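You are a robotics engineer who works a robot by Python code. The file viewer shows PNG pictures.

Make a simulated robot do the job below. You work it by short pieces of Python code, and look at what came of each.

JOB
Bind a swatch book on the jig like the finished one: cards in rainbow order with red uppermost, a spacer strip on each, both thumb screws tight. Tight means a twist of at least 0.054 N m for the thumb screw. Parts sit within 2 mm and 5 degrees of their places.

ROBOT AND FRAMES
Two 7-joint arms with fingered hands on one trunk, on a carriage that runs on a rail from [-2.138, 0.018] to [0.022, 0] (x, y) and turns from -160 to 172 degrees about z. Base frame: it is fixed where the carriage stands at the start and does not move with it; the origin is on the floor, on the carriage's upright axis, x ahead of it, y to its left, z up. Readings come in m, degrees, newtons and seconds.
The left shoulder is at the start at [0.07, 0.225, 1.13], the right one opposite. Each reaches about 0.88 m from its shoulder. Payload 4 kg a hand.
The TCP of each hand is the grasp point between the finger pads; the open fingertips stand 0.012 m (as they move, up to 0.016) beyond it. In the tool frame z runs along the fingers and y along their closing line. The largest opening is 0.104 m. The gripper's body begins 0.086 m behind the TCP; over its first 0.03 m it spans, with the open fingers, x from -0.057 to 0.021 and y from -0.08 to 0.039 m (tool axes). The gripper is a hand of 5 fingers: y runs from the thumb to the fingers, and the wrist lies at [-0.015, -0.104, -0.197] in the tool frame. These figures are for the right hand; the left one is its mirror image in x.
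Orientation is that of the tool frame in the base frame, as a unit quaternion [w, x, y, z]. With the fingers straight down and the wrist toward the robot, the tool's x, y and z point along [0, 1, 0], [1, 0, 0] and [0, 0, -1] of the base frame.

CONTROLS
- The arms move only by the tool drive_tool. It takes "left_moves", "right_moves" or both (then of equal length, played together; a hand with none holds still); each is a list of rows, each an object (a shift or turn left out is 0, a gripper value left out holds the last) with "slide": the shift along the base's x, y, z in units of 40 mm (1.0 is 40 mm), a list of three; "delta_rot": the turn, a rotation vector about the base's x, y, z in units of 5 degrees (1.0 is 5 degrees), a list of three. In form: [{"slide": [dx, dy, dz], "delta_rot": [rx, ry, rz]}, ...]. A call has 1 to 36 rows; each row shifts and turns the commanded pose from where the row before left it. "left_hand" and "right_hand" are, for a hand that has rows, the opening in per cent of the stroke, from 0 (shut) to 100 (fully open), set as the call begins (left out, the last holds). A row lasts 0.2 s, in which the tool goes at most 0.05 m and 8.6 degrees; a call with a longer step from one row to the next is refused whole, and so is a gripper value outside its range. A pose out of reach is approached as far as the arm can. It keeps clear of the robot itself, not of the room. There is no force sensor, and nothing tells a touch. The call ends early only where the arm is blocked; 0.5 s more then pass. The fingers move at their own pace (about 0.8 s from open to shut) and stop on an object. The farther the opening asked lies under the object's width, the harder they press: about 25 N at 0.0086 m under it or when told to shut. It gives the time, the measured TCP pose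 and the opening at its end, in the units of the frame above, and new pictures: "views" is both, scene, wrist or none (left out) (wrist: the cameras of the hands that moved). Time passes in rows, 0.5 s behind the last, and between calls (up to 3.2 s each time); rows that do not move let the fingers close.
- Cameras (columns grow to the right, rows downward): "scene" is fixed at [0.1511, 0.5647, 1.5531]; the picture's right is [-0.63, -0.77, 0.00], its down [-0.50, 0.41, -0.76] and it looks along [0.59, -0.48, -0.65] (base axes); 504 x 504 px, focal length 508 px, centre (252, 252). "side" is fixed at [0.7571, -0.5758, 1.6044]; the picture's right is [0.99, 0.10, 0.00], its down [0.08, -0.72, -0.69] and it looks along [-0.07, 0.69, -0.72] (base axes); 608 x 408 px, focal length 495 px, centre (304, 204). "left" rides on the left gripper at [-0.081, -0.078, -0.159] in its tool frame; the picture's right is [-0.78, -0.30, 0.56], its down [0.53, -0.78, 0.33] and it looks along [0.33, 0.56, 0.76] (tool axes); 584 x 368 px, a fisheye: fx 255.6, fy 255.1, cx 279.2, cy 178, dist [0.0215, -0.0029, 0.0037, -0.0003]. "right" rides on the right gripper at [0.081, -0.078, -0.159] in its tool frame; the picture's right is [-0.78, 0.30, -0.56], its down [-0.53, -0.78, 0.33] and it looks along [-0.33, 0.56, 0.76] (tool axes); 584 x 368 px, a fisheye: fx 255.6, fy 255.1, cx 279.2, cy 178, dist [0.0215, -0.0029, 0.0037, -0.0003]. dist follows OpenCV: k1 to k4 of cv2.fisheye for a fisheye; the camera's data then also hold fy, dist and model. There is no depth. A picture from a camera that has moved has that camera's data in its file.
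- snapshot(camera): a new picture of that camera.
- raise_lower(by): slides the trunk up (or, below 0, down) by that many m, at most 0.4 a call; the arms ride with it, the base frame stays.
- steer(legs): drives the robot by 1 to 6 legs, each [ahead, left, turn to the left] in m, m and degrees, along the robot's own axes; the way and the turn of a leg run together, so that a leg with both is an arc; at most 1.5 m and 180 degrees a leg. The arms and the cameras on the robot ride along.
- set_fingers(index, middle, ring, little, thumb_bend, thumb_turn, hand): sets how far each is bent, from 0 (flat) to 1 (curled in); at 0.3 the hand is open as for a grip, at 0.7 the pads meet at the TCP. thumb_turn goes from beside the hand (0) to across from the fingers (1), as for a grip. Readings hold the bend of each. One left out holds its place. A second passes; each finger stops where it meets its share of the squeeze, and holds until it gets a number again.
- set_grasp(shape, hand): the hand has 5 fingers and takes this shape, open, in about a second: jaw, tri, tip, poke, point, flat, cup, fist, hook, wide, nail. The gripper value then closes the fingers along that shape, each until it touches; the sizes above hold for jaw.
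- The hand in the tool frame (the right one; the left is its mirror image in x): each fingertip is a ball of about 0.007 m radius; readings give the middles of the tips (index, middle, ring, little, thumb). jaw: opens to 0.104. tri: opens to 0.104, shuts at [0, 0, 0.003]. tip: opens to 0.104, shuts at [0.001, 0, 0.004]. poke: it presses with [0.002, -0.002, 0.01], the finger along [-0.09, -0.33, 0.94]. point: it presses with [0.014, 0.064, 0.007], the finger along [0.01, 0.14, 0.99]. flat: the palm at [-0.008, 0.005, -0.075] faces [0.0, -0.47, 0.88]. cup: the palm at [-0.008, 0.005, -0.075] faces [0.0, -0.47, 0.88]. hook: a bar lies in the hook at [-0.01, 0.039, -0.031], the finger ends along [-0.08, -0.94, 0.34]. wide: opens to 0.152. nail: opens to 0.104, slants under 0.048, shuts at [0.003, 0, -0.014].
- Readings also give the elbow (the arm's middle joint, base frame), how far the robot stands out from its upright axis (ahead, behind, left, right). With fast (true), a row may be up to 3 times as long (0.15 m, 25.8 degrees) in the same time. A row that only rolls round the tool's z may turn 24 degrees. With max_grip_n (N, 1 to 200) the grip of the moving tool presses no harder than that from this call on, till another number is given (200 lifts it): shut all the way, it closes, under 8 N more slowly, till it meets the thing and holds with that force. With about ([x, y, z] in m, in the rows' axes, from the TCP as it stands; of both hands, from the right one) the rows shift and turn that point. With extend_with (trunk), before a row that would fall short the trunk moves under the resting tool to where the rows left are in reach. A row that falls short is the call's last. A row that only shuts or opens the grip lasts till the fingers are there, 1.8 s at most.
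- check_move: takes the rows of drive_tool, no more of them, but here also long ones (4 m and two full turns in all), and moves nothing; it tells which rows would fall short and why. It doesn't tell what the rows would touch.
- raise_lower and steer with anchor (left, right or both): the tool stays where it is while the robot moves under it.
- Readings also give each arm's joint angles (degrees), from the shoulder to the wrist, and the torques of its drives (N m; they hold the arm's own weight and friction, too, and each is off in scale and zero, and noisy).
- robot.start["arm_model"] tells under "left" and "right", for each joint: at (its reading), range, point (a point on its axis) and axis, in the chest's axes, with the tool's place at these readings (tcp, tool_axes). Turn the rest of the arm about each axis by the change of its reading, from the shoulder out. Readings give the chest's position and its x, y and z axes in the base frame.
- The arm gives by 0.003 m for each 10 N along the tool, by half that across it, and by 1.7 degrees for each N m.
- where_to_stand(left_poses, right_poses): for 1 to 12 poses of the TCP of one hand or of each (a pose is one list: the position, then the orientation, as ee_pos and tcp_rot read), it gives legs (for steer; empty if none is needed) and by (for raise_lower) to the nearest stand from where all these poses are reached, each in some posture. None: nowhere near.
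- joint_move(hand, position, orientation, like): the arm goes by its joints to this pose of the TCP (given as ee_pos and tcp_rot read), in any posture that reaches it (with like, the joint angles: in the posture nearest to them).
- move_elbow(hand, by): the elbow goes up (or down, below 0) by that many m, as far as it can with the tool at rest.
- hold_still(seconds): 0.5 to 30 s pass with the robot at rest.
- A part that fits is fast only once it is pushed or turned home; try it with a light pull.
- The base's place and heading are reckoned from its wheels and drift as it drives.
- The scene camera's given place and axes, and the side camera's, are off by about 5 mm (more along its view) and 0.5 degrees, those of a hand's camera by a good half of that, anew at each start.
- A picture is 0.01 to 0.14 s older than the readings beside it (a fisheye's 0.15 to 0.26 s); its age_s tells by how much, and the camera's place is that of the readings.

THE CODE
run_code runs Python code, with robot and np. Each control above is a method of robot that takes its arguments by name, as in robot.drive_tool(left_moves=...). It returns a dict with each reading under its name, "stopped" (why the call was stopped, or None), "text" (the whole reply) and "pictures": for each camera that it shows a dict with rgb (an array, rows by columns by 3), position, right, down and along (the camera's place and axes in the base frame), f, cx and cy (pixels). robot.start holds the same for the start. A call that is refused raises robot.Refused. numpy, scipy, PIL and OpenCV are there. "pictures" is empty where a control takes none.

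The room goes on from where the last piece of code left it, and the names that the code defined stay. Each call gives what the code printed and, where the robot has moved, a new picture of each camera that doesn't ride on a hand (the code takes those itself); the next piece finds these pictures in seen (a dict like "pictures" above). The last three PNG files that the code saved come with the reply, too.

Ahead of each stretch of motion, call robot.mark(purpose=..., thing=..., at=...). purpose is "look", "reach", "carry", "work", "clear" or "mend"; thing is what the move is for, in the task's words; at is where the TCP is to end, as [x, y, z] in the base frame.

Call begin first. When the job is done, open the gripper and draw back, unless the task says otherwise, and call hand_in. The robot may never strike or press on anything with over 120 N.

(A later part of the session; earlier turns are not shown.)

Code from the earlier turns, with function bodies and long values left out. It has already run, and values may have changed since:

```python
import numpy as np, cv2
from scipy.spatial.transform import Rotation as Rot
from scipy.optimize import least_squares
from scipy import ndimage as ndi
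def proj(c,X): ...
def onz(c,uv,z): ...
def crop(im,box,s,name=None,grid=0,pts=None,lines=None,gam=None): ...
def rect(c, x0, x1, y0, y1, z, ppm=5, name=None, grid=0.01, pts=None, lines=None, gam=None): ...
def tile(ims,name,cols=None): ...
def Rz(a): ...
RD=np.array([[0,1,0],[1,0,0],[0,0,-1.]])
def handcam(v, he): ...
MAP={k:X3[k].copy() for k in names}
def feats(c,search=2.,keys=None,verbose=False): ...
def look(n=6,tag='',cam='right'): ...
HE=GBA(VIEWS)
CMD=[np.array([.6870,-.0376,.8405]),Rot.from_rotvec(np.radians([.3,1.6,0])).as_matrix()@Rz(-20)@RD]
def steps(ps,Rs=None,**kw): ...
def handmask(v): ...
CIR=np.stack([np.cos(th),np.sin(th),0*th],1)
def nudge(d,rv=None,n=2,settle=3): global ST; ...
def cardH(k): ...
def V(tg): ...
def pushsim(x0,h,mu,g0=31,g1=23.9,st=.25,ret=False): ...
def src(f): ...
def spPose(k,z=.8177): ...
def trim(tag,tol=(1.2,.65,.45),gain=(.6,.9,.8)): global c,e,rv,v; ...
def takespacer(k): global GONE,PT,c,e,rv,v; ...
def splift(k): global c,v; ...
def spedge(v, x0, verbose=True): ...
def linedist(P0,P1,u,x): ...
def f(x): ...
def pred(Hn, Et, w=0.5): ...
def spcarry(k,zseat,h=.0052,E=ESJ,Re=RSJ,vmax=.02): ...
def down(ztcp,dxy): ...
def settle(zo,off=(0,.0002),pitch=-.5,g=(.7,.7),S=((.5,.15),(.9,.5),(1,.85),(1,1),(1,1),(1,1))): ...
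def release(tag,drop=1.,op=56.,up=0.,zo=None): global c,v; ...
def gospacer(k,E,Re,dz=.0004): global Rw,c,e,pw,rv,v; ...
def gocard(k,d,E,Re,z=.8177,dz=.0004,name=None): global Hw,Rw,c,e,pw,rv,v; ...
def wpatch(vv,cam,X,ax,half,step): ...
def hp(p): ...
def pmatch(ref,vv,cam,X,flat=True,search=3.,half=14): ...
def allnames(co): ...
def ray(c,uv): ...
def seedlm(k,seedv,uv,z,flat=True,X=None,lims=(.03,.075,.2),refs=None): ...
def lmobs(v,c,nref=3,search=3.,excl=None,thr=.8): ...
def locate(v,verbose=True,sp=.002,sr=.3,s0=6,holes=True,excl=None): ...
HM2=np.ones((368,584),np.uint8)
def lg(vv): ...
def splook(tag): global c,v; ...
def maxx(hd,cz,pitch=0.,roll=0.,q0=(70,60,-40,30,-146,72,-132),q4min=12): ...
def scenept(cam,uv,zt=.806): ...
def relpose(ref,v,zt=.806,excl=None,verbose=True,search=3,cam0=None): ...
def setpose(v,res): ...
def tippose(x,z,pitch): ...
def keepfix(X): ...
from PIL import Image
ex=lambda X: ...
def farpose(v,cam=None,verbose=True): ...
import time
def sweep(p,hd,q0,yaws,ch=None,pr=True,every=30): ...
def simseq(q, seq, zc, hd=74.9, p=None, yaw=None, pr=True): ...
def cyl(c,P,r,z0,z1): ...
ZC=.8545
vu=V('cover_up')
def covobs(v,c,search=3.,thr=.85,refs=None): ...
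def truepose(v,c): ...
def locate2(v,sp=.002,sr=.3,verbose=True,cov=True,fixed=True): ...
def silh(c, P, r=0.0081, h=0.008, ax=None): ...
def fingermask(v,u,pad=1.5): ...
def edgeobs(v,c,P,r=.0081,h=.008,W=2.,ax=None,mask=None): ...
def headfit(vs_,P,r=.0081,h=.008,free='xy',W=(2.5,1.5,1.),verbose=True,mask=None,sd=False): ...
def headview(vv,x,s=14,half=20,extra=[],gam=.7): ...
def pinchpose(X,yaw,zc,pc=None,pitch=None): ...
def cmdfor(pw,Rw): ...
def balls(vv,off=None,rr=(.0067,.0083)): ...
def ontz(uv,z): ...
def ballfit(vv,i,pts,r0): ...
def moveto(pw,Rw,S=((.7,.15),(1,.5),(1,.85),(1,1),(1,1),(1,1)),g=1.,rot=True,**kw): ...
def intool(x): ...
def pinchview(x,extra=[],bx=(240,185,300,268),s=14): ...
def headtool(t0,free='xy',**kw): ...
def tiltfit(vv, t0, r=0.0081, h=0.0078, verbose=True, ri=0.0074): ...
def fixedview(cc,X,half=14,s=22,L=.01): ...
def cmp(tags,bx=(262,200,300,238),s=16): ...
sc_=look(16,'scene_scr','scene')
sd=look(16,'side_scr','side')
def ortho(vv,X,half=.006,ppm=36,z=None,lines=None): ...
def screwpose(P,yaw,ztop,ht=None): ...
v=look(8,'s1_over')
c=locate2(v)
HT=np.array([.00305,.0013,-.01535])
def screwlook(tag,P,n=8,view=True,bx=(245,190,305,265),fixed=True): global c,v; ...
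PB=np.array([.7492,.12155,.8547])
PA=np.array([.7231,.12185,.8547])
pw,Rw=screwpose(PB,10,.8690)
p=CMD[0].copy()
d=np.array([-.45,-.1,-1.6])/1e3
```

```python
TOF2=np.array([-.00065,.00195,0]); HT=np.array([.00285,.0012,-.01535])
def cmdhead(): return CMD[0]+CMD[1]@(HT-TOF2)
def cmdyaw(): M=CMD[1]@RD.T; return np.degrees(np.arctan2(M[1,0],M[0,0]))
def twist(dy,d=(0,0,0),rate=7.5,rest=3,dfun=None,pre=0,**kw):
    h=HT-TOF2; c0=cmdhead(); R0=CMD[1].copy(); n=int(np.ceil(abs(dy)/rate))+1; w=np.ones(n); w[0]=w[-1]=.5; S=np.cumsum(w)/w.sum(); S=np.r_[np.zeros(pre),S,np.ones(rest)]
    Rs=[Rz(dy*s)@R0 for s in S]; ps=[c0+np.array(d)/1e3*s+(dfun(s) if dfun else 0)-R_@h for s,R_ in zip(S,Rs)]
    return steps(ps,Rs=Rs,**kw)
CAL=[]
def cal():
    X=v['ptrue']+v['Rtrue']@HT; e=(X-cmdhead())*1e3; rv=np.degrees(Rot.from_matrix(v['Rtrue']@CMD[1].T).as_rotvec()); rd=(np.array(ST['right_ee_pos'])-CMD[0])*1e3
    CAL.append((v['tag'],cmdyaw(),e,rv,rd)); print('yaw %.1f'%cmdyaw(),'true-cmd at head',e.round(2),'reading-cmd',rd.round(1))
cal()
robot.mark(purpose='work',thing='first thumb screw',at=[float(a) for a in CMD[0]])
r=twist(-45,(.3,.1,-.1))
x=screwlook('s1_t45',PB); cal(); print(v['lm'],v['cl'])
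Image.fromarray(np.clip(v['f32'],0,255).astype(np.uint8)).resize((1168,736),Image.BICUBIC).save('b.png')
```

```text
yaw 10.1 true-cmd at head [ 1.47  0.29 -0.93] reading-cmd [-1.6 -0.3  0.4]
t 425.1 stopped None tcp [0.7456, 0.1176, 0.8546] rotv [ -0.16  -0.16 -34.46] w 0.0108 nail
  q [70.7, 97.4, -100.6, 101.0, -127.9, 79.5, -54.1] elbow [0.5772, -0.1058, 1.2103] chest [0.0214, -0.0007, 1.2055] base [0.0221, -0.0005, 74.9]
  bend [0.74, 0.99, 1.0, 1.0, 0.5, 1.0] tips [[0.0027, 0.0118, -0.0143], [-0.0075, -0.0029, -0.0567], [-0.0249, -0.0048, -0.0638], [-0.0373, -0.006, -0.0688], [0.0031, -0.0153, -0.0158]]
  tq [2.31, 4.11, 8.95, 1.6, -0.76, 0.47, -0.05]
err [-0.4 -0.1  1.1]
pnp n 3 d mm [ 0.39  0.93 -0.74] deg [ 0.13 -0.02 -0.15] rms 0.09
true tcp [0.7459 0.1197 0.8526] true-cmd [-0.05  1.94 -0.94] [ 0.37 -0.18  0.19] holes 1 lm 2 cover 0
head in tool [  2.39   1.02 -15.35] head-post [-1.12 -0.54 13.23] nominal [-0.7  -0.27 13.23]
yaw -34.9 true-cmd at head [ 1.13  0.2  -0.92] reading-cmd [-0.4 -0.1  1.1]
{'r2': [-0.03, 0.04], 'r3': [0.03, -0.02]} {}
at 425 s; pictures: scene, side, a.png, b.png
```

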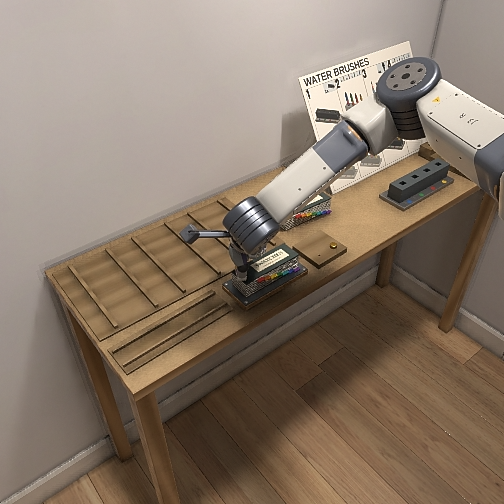

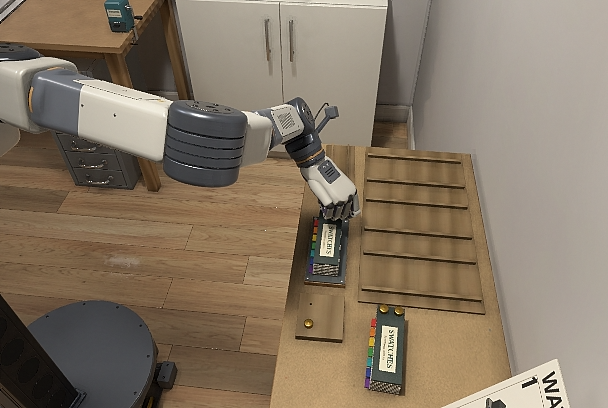

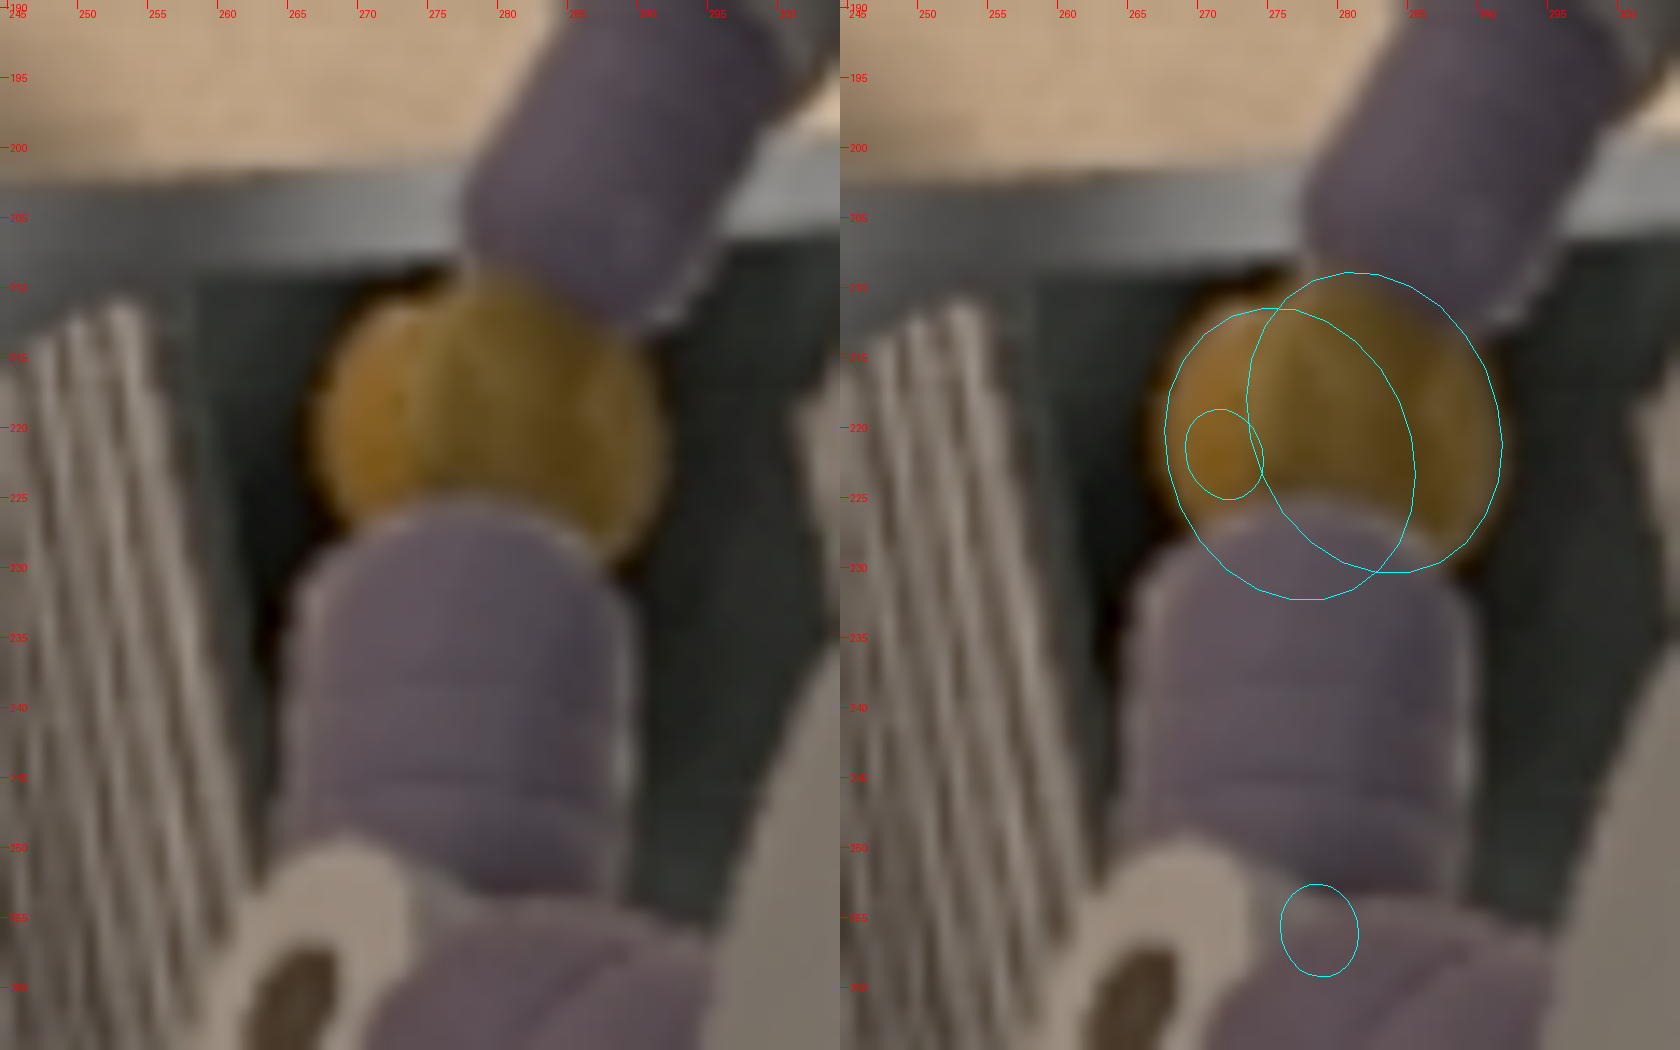

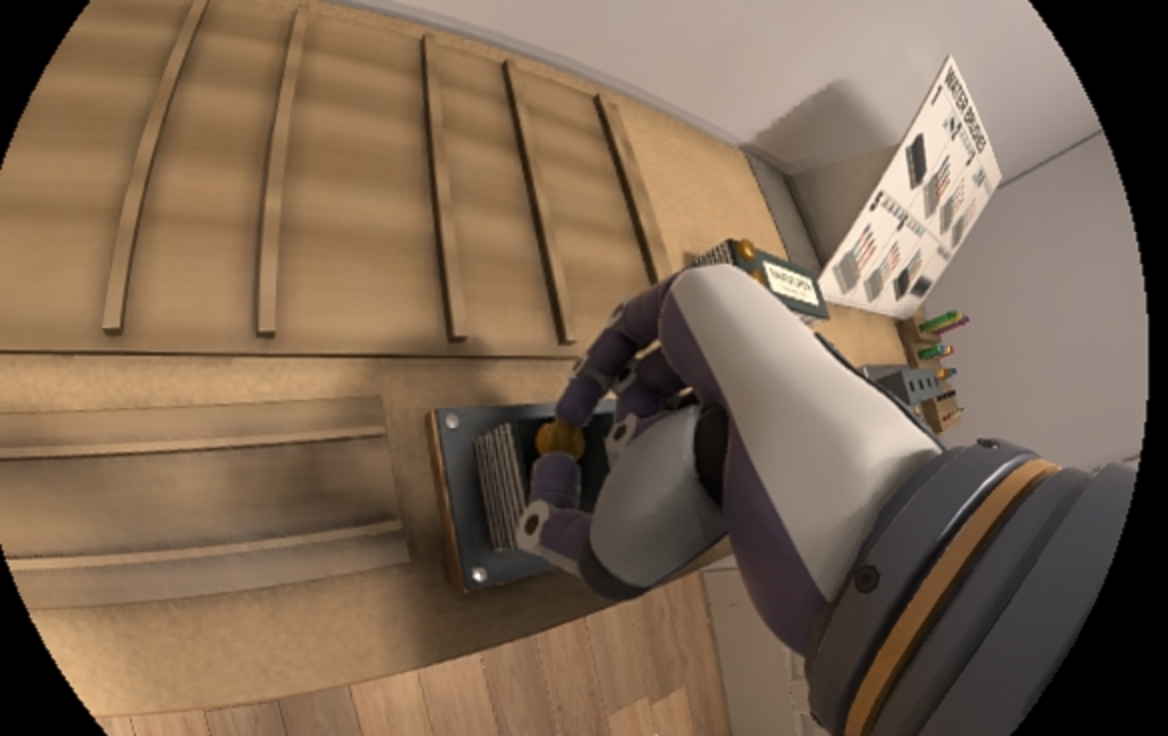

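```python
FREF={'side':sd,'scene':sc_}
def covshift(n=10,show_=False):
    # shift of the front cover as the fixed cameras see it (label patches)
    out={}; ims=[]
    for cam in ('side','scene'):
        f=look(n,'',cam); ref=FREF[cam]; res=[]
        hp_=lambda a:(lambda g:cv2.GaussianBlur(g,(0,0),.6)-cv2.GaussianBlur(g,(0,0),2.))(np.log(a.mean(2)+10).astype(np.float32))
        Ga,Gb=hp_(ref['f32']),hp_(f['f32'])
        for y0,y1 in ((.070,.100),(.035,.070),(.002,.035)):
            xs,ys=np.meshgrid(np.arange(.716,.756,.001),np.arange(y0,y1,.001)); Pp=np.stack([xs.ravel(),ys.ravel(),np.full(xs.size,ZC)],1)
            sm=lambda G,u:ndi.map_coordinates(G,[u[:,1],u[:,0]],order=3); a=sm(Ga,proj(ref,Pp))
            def ff(t):
                b=sm(Gb,proj(ref,Pp+np.r_[t,0]/1e3)); return b/b.std()-a/a.std()
            o=least_squares(ff,[.01,.01],loss='soft_l1',f_scale=.4,diff_step=None); b=sm(Gb,proj(ref,Pp+np.r_[o.x,0]/1e3)); cc=np.corrcoef(a,b)[0,1]
            res.append((o.x.round(2).tolist(),round(float(cc),2)) if cc>.75 else None)
        print(cam,res); out[cam]=res; FLAST[cam]=f
    return out
FLAST={}
covshift()
tile([crop(np.clip(FREF['side']['f32'],0,255).astype(np.uint8),(295,190,360,290),8,gam=.8),crop(np.clip(FLAST['side']['f32'],0,255).astype(np.uint8),(295,190,360,290),8,gam=.8),crop(np.clip(FREF['scene']['f32'],0,255).astype(np.uint8),(215,225,315,325),8,gam=.8)],'a.png',cols=3)
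```

```text
side [([0.0, -0.1], 0.94), ([-0.12, 0.06], 0.96), None]
scene [([0.01, -0.32], 0.94), ([0.05, -0.28], 0.99), ([0.1, -0.36], 0.98)]
at 425 s; pictures: none, as the robot has not moved
```

```python
r=twist(-45,(.5,.2,-.1))
x=screwlook('s1_t90',PB); cal(); print(v['lm'],v['cl']); covshift()
Image.fromarray(np.clip(v['f32'],0,255).astype(np.uint8)).resize((1168,736),Image.BICUBIC).save('b.png')
```

```text
t 427.5 stopped None tcp [0.7432, 0.1204, 0.8539] rotv [  0.    -0.18 -79.67] w 0.0108 nail
  q [70.5, 86.3, -96.5, 82.0, -105.4, 97.1, -27.3] elbow [0.5927, -0.045, 1.1889] chest [0.0212, -0.0007, 1.2056] base [0.0221, -0.0005, 74.9]
  bend [0.74, 0.99, 1.0, 1.0, 0.5, 1.0] tips [[0.0027, 0.0118, -0.0143], [-0.0075, -0.0029, -0.0567], [-0.0249, -0.0048, -0.0638], [-0.0373, -0.006, -0.0688], [0.0031, -0.0141, -0.0145]]
  tq [5.08, 3.54, 7.74, 2.23, -0.33, 0.59, -0.01]
err [-1.3  0.5  0.5]
pnp n 2 d mm [ 0.86  0.58 -1.26] deg [ 0.13 -0.09 -0.08] rms 0.2
true tcp [0.7455 0.1222 0.8521] true-cmd [ 0.98  2.34 -1.34] [ 0.09 -0.33  0.16] holes 2 lm 0 cover 0
head in tool [  2.22   1.11 -15.35] head-post [-1.36 -0.01 12.73] nominal [-0.73  0.02 12.73]
yaw -79.9 true-cmd at head [ 0.6   0.29 -1.32] reading-cmd [-1.3  0.5  0.5]
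{} {}
side [([0.0, -0.16], 0.95), ([-0.11, 0.08], 0.96), None]
scene [None, None, ([0.08, -0.31], 0.98)]
at 428 s; pictures: scene, side, a.png, b.png
```

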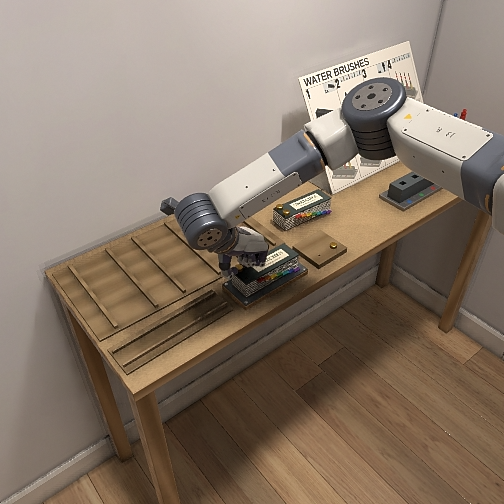

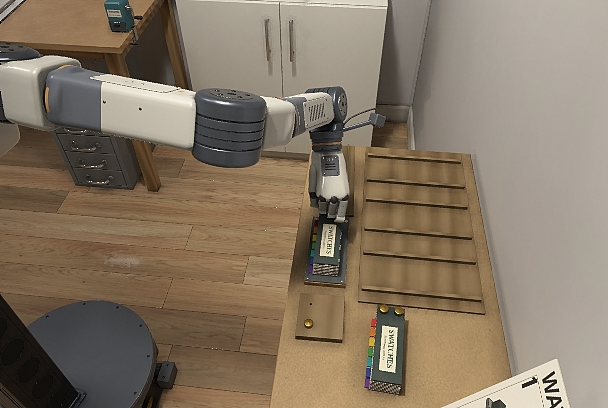

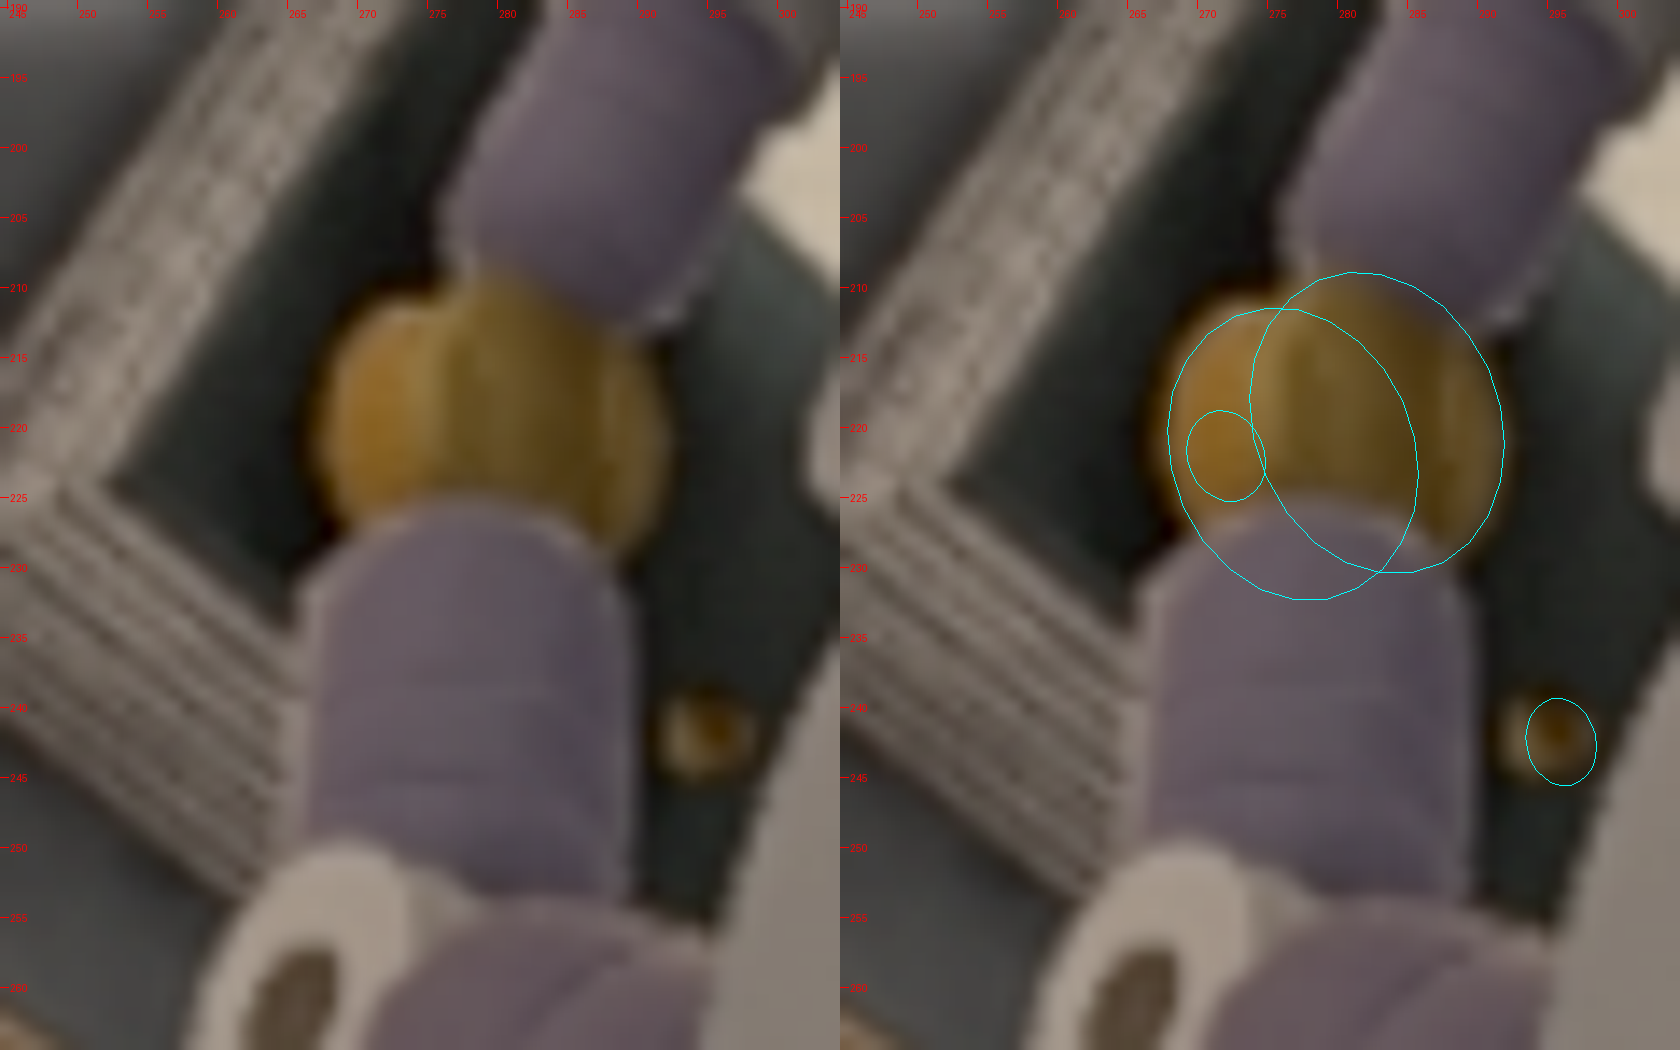

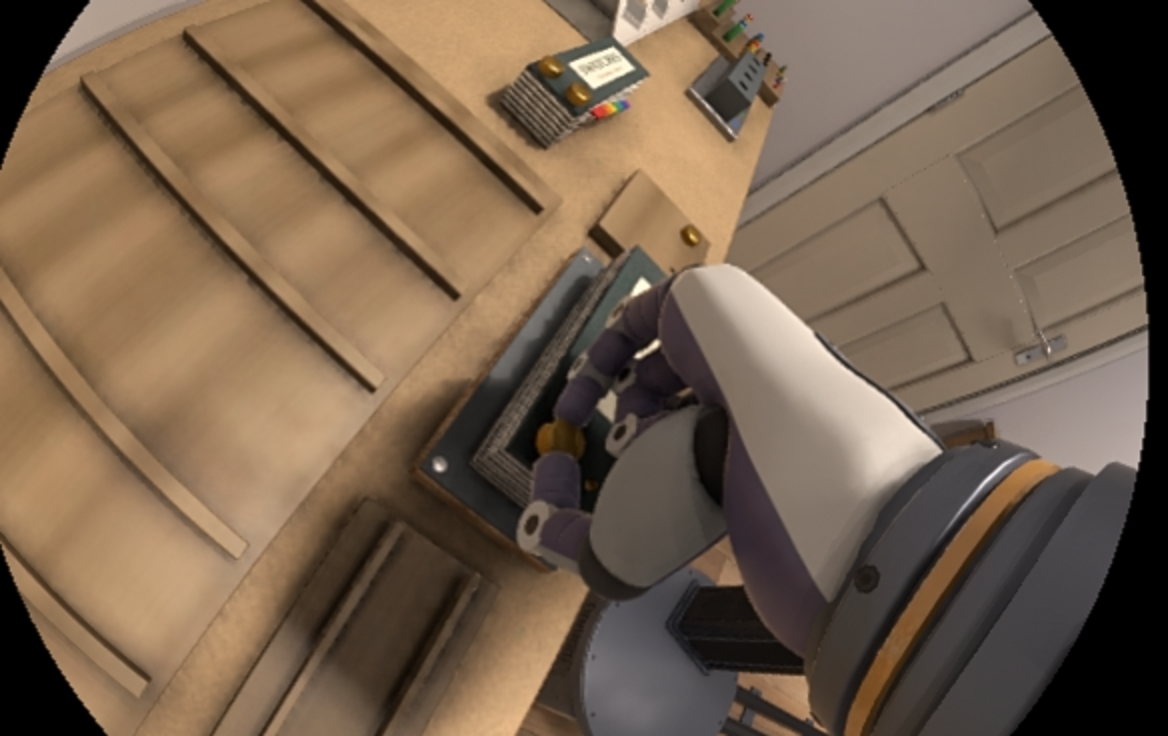

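```python
vo=V('s1_over'); 
def orth(vv,x0,x1,y0,y1,z,ppm=5):
    cc=dict(vv['pnp']); cc['rgb']=np.clip(vv['f32'],0,255).astype(np.uint8); return rect(cc,x0,x1,y0,y1,z,ppm=ppm,gam=.8)
tile([orth(vo,.68,.86,.04,.24,.812,4),orth(V('s1_t45'),.68,.86,.04,.24,.812,4),orth(V('s1_t90'),.68,.86,.04,.24,.812,4),orth(vu,.68,.86,.04,.24,.812,4)],'a.png',cols=2)
```

```text
at 428 s; pictures: a.png
```

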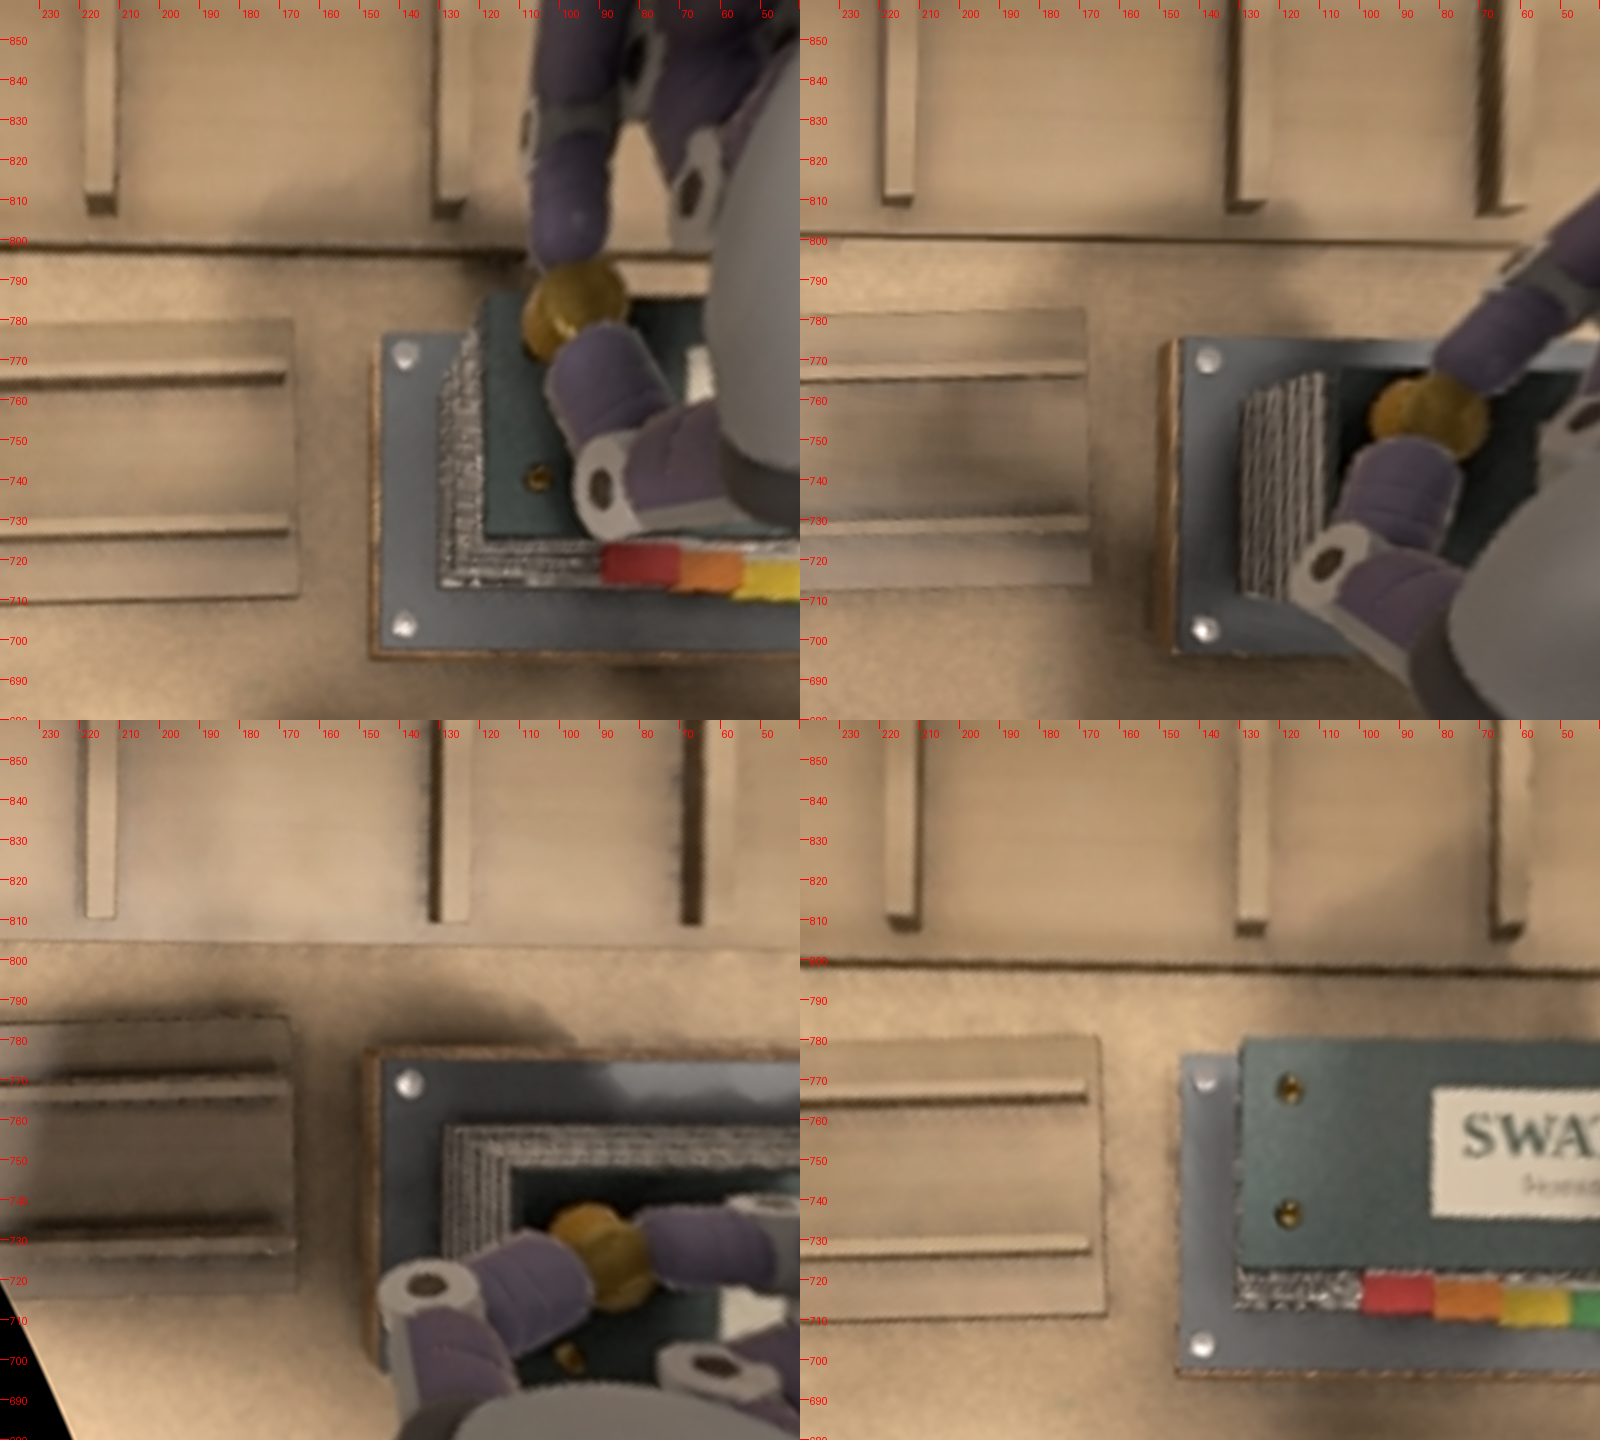

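```python
def holeobs(vv,cc,P,it=3):
    f=vv['f32']; m=(f[...,0]-f[...,2]); u=proj(cc,P); rp=.0036*255/np.linalg.norm(cc['t']-P)
    if not(10<u[0]<574 and 10<u[1]<358): return None
    for _ in range(it):
        xs,ys=np.meshgrid(np.arange(int(u[0])-9,int(u[0])+11),np.arange(int(u[1])-9,int(u[1])+11)); d=np.hypot(xs-u[0],ys-u[1]); M=m[ys,xs]
        bg=np.median(M[(d>rp+.5)&(d<rp+2.5)]); w=np.clip(M-bg-2,0,None)*np.clip(rp+1-d,0,1)
        if w.sum()<150: return None
        u=np.array([(w*xs).sum(),(w*ys).sum()])/w.sum()
    return u
for tg in ('front_rel','cover_up','s1_over','s1_near','s1_near2','s1_in1','s1_t90'):
    vv=V(tg); u=holeobs(vv,vv['pnp'],PA); print(tg,None if u is None else (u-proj(vv['pnp'],PA)).round(2),None if u is None else ((onz(vv['pnp'],u,PA[2])-PA)*1e3).round(2))
# wire model: horizontal top edges; (name, p0, p1, outward normal)
def seg(a,b,z): return np.array([np.r_[a,z],np.r_[b,z]])
WM={}
for nm,yc in (('r3',.2148),('r4',.1270),('r5',.0615),('r6',-.0262)):
    WM[nm+'L']=(seg((.818,yc+.004),(.90,yc+.004-.0008),.813),(0,1),.008); WM[nm+'R']=(seg((.818,yc-.004),(.90,yc-.004-.0008),.813),(0,-1),.008)
    WM[nm+'E']=(seg((.8105,yc-.002),(.8105,yc+.002),.813),(-1,0),.008)
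WM['jH']=(seg((.700,.1447),(.772,.1443),.812),(0,1),.003); WM['jF']=(seg((.7758,.14),(.775,.0),.812),(1,0),.003); WM['jN']=(seg((.6968,.14),(.696,.0),.812),(-1,0),.003)
WM['s1F']=(seg((.7700,.172),(.7690,.23),.813),(1,0),.008); WM['s1N']=(seg((.7665,.172),(.7655,.23),.813),(-1,0),.008)
WM['s2F']=(seg((.7310,.172),(.7298,.23),.813),(1,0),.008); WM['s2N']=(seg((.7275,.172),(.7263,.23),.813),(-1,0),.008)
WM['lN']=(seg((.7228,.088),(.7223,.014),ZC),(-1,0),0); WM['lF']=(seg((.7492,.088),(.7487,.014),ZC),(1,0),0); WM['lH']=(seg((.726,.0922),(.746,.0921),ZC),(0,1),0); WM['lT']=(seg((.726,.0098),(.746,.0097),ZC),(0,-1),0)
WM['cF']=(seg((.7597,.128),(.7590,.0),ZC),(1,0),.0035); WM['cH']=(seg((.716,.1315),(.756,.1313),ZC),(0,1),.0035); WM['cN']=(seg((.7122,.128),(.7115,.0),ZC),(-1,0),.0035); WM['cT']=(seg((.716,-.008),(.756,-.0082),ZC),(0,-1),.0035)
def wiredraw(vv,cc=None):
    cc=cc or vv['pnp']; return [proj(cc,S[0]+np.linspace(0,1,12)[:,None]*(S[1]-S[0])) for S,n,h in WM.values()]
tile([crop(np.clip(V(t)['f32'],0,255).astype(np.uint8),(120,80,420,340),3,gam=.75,lines=wiredraw(V(t))) for t in ('s1_in1','s1_t45','s1_t90','cover_up')],'a.png',cols=2)
```

```text
front_rel [0.15 0.04] [ 0.03 -0.11  0.  ]
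cover_up [0.2  0.24] [-0.1  -0.23  0.  ]
s1_over [-0.15  0.08] [-0.12  0.07  0.  ]
s1_near [-0.35  0.1 ] [-0.23  0.19  0.  ]
s1_near2 [-0.07  0.35] [-0.24 -0.09  0.  ]
s1_in1 [-0.3   0.24] [-0.29  0.11  0.  ]
s1_t90 [-1.08 -0.16] [0.93 0.51 0.  ]
at 428 s; pictures: a.png
```

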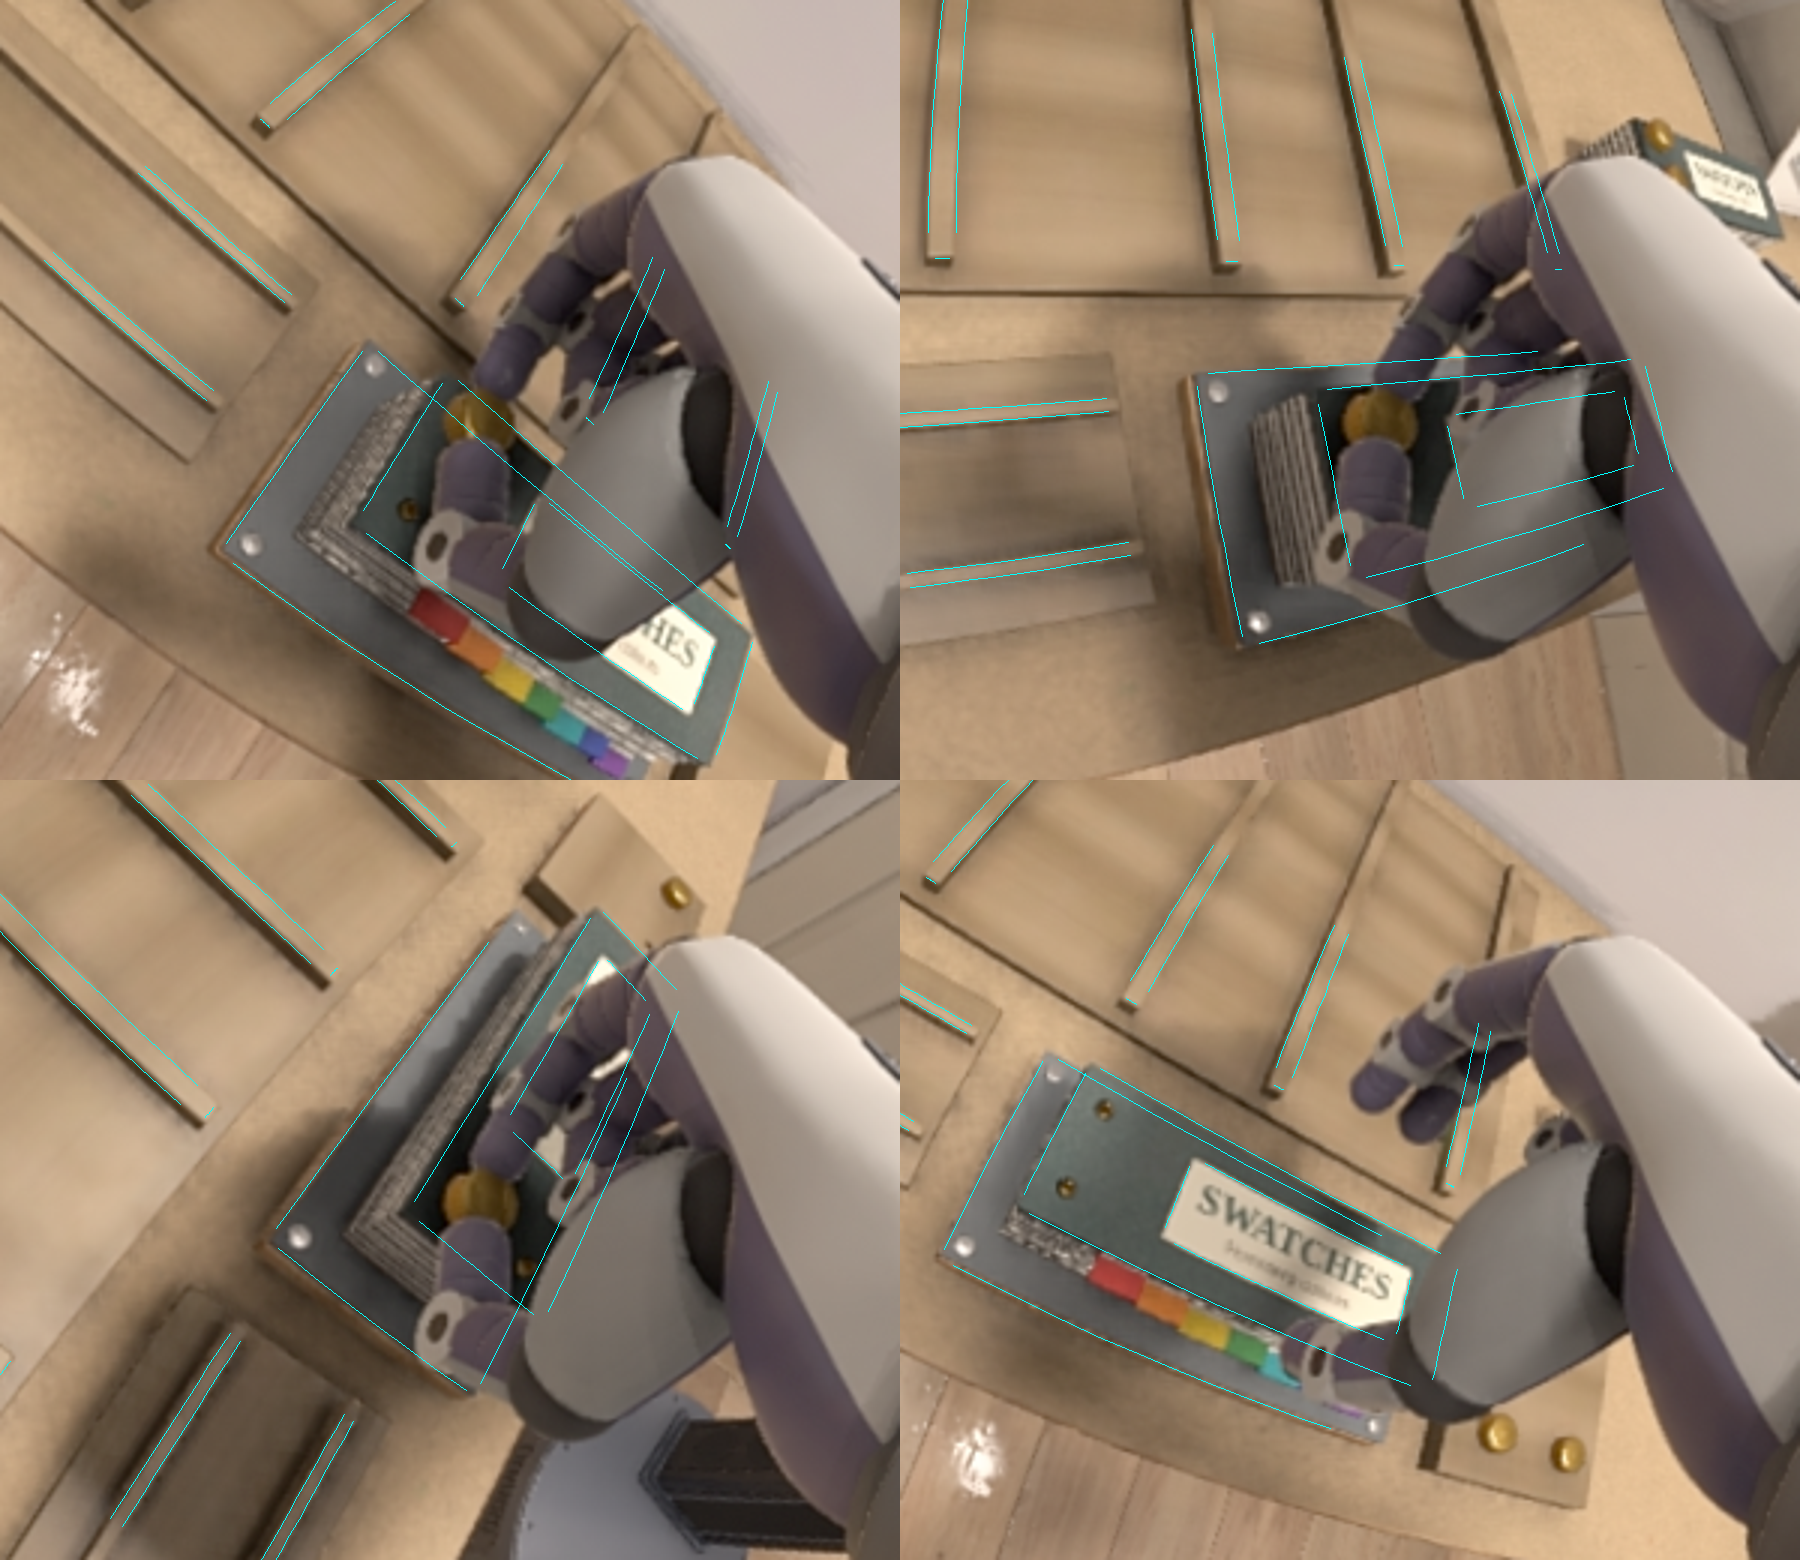

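```python
HMN=np.ones((368,584),np.uint8)
cv2.fillPoly(HMN,[np.array([(340,126),(318,143),(298,160),(282,183),(273,200),(263,215),(260,245),(253,262),(258,276),(285,292),(305,305),(365,275),(380,310),(400,335),(410,368),(584,368),(584,222),(495,212),(470,215),(410,155),(365,126)])],0)
HMN=cv2.erode(HMN,np.ones((5,5),np.uint8)); yy,xx=np.mgrid[:368,:584]; HMN[np.hypot(xx-279,yy-178)>280]=0
def hidden_by_stack(cc,X):
    # does the ray from the camera to X pass through the stack's box
    lo=np.array([.703,-.011,.80]); hi=np.array([.762,.134,ZC+.001]); d=cc['t']-X; t0=(lo-X)/d; t1=(hi-X)/d
    return np.maximum(np.minimum(t0,t1).max(1),0)<np.maximum(t0,t1).min(1)
def wireobs(vv,cc,W=1.8,mask=None):
    mask=HMN if mask is None else mask; lum=vv.setdefault('lum',ndi.spline_filter(vv['f32'].mean(2).astype(float))); out=[]
    for k,(S,nr,h) in WM.items():
        L=np.linalg.norm(S[1]-S[0]); s=np.linspace(0,1,max(3,int(L/.004))); X=S[0]+s[:,None]*(S[1]-S[0]); N=np.r_[nr,0.]
        near=((cc['t']-X)@N)>0; dz=np.zeros(len(s))
        if k[0]=='c': dz=np.where(near,-h,0.)
        X=X+dz[:,None]*[0,0,1]; u=proj(cc,X); ok=(u[:,0]>6)&(u[:,0]<577)&(u[:,1]>6)&(u[:,1]<361); ok[ok]=mask[u[ok,1].round().astype(int),u[ok,0].round().astype(int)]>0
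        if k[0] not in 'cl': ok&=~hidden_by_stack(cc,X)
        if k=='cN': ok&=~near|(X[:,1]>.11)
        t=proj(cc,X+(S[1]-S[0])/L*1e-4)-u; t/=np.linalg.norm(t,axis=1)[:,None]; n=np.stack([t[:,1],-t[:,0]],1); n*=np.sign(((proj(cc,X+N*1e-4)-u)*n).sum(1))[:,None]
        if k[0] in 'rs':
            wside=((proj(cc,X-[0,0,h])-u)*n).sum(1); ok&=~near|(wside>2.2)
        if ok.sum()<2: continue
        s,u,n,t,dz,near=s[ok],u[ok],n[ok],t[ok],dz[ok],near[ok]; q=np.arange(-W-.5,W+.51,.1)
        I=sum(ndi.map_coordinates(lum,np.moveaxis((u[:,None]+n[:,None]*q[None,:,None]+o*t[:,None])[...,::-1],-1,0),order=3,prefilter=False) for o in (-1.5,-.5,.5,1.5))/4
        g=ndi.gaussian_filter1d(np.gradient(I,.1,axis=1),3,axis=1,mode='nearest')[:,5:-5]
        if k[0] in 'rsl': g=-g
        else: 
            if k[0]=='j': ok2=np.ones(len(s),bool)
        j=g.argmax(1); gm=g.max(1); good=(j>0)&(j<g.shape[1]-1)&(gm>5)
        if k[0]=='j': good&=~near
        for i in np.where(good)[0]: out.append((k,s[i],dz[i],u[i]+n[i]*q[5:-5][j[i]],n[i]))
    return out
def camfrom(c0,y): 
    cc=dict(c0); cc['t']=c0['t']+y[:3]/1e3; cc['R']=c0['R']@Rot.from_rotvec(np.radians(y[3:6])).as_matrix().T; return cc
def wirepts(obs,WMx): return np.array([WMx[k][0][0]+s*(WMx[k][0][1]-WMx[k][0][0])+[0,0,dz] for k,s,dz,u,n in obs])
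def pointobs(vv,cc,hole=PA):
    o=feats(cc,2.5); P=[(MAP[k],d['uv'],.6) for k,d in o.items()]
    if hole is not None:
        u=proj(cc,hole)
        if HOLEM[int(np.clip(u[1],0,367)),int(np.clip(u[0],0,583))]:
            u=holeobs(vv,cc,hole)
            if u is not None: P.append((hole,u,.2))
    return P
HOLEM=HMN.copy(); cv2.circle(HOLEM,(295,241),3,1,-1); cv2.circle(HOLEM,(254,249),6,1,-1)
def bundle(views,fixedflags,iters=(2.2,1.5,1.2)):
    global WM
    keys=list(WM); c0=[vv['pnp'] if fx else handcam(vv,HE) for vv,fx in zip(views,fixedflags)]; cams=[vv['pnp'] for vv in views]; W0=dict(WM)
    x=np.zeros(6*len(views)+3*len(keys))
    for i,(a,b) in enumerate(zip(c0,cams)): x[6*i:6*i+3]=(b['t']-a['t'])*1e3; x[6*i+3:6*i+6]=np.degrees(Rot.from_matrix(b['R'].T@a['R']).as_rotvec())
    def model(x):
        y=x[6*len(views):].reshape(-1,3)/1e3; return {k:(W0[k][0]+np.array([np.r_[np.array(W0[k][1])*y[i,0],y[i,2]],np.r_[np.array(W0[k][1])*y[i,1],y[i,2]]]),)+W0[k][1:] for i,k in enumerate(keys)}
    for w in iters:
        OB=[wireobs(vv,cc,w,mask=(HMN if vv['tips'][0][2]<-.005 else HM2*handmask(vv))) for vv,cc in zip(views,cams)]; PO=[[] if fx else pointobs(vv,cc) for vv,cc,fx in zip(views,cams,fixedflags)]
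        U=[(np.array([o[3] for o in ob]),np.array([o[4] for o in ob]),np.array([keys.index(o[0]) for o in ob]),np.array([o[1] for o in ob]),np.array([o[2] for o in ob])) for ob in OB]
        def f(x):
            Wm=model(x); SS=np.array([Wm[k][0] for k in keys]); res=[]
            for i,(u,n,ki,s,dz) in enumerate(U):
                y=x[6*i:6*i+6]; cc=camfrom(c0[i],y); X=SS[ki,0]+s[:,None]*(SS[ki,1]-SS[ki,0])+dz[:,None]*[0,0,1]; cnt=np.bincount(ki,minlength=len(keys))[ki]
                res.append(((proj(cc,X)-u)*n).sum(1)/(.22*np.sqrt(np.maximum(cnt/2,1))))
                for X_,u_,sg in PO[i]: res.append((proj(cc,X_)-u_)/sg)
                res.append(y/([.25]*3+[.04]*3 if fixedflags[i] else [2]*3+[.2]*3))
            y=x[6*len(views):].reshape(-1,3); res+= [(y/[1.5,1.5,.6]).ravel(),(y[:,0]-y[:,1])/1.]
            return np.concatenate(res)
        o=least_squares(f,x,loss='soft_l1',f_scale=1.,max_nfev=8); x=o.x; WM=model(x); cams=[camfrom(c0[i],x[6*i:6*i+6]) for i in range(len(views))]
    for i,vv in enumerate(views):
        p0=vv['ptrue'].copy(); 
        if not fixedflags[i]: truepose(vv,cams[i])
        print(vv['tag'],len(OB[i]),x[6*i:6*i+6].round(2),((vv['ptrue']-p0)*1e3).round(2))
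    print({k:y.round(1).tolist() for k,y in zip(keys,x[6*len(views):].reshape(-1,3))})
t0=time.time()
BV=[V(t) for t in ('front_rel','cover_up','s1_over','s1_near2','s1_in1','s1_t45','s1_t90')]
bundle(BV,[1,1,1,1,1,0,0]); print(time.time()-t0)
for t in ('s1_t45','s1_t90'):
    vv=V(t); X=vv['ptrue']+vv['Rtrue']@HT; x=headfit([vv],X,r=.0079,h=.0078,free='xy',verbose=False); print(t,'head-post',((x[:3]-PB)*1e3).round(2),'nominal',((X-PB)*1e3).round(2))
u=holeobs(v,v['pnp'],PA); print(u-proj(v['pnp'],PA))
```

```text
front_rel 190 [-0.13 -0.04  0.05 -0.01 -0.   -0.  ] [0. 0. 0.]
cover_up 208 [-0.05 -0.15  0.12 -0.02 -0.    0.02] [0. 0. 0.]
s1_over 146 [-0.03  0.01 -0.09  0.    0.    0.  ] [0. 0. 0.]
s1_near2 143 [-0.1   0.03  0.06 -0.01  0.   -0.02] [0. 0. 0.]
s1_in1 138 [ 0.05 -0.01 -0.09 -0.    0.01  0.  ] [0. 0. 0.]
s1_t45 156 [ 0.69  0.77 -0.4   0.08  0.14  0.04] [ 0.24 -0.22  0.37]
s1_t90 233 [ 1.44  0.42 -1.2   0.23  0.13 -0.09] [-0.02  0.12  0.16]
{'r3L': [-0.3, -0.4, -0.0], 'r3R': [-0.8, -0.4, -0.4], 'r3E': [-0.4, -0.2, 0.1], 'r4L': [-0.6, -0.7, -0.0], 'r4R': [-0.5, -0.1, 0.2], 'r4E': [0.5, 0.7, -0.4], 'r5L': [-0.0, -0.1, 0.2], 'r5R': [-0.6, -0.3, 0.2], 'r5E': [1.7, 1.8, 0.2], 'r6L': [-0.4, -0.3, 0.1], 'r6R': [0.1, 0.1, 0.0], 'r6E': [-0.0, -0.0, 0.0], 'jH': [1.4, 0.9, 0.0], 'jF': [0.2, -0.5, 1.8], 'jN': [-0.0, -0.0, 0.0], 's1F': [-0.1, -0.6, 0.1], 's1N': [0.2, 0.5, 0.3], 's2F': [0.1, -0.1, 0.3], 's2N': [0.1, 0.2, 0.3], 'lN': [-0.0, 0.4, -0.0], 'lF': [-0.2, -0.3, -0.1], 'lH': [-0.1, -0.2, -0.1], 'lT': [-0.3, -0.3, -0.1], 'cF': [1.0, 0.5, -1.5], 'cH': [0.4, 1.2, 0.0], 'cN': [0.3, -0.4, 0.0], 'cT': [-0.7, -0.7, -0.3]}
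11.304529190063477
s1_t45 head-post [-0.86 -0.76 13.6 ] nominal [-0.43 -0.48 13.6 ]
s1_t90 head-post [-1.34  0.09 12.88] nominal [-0.7   0.1  12.88]
[-0.94098912 -0.0764335 ]
at 428 s; pictures: none, as the robot has not moved
```

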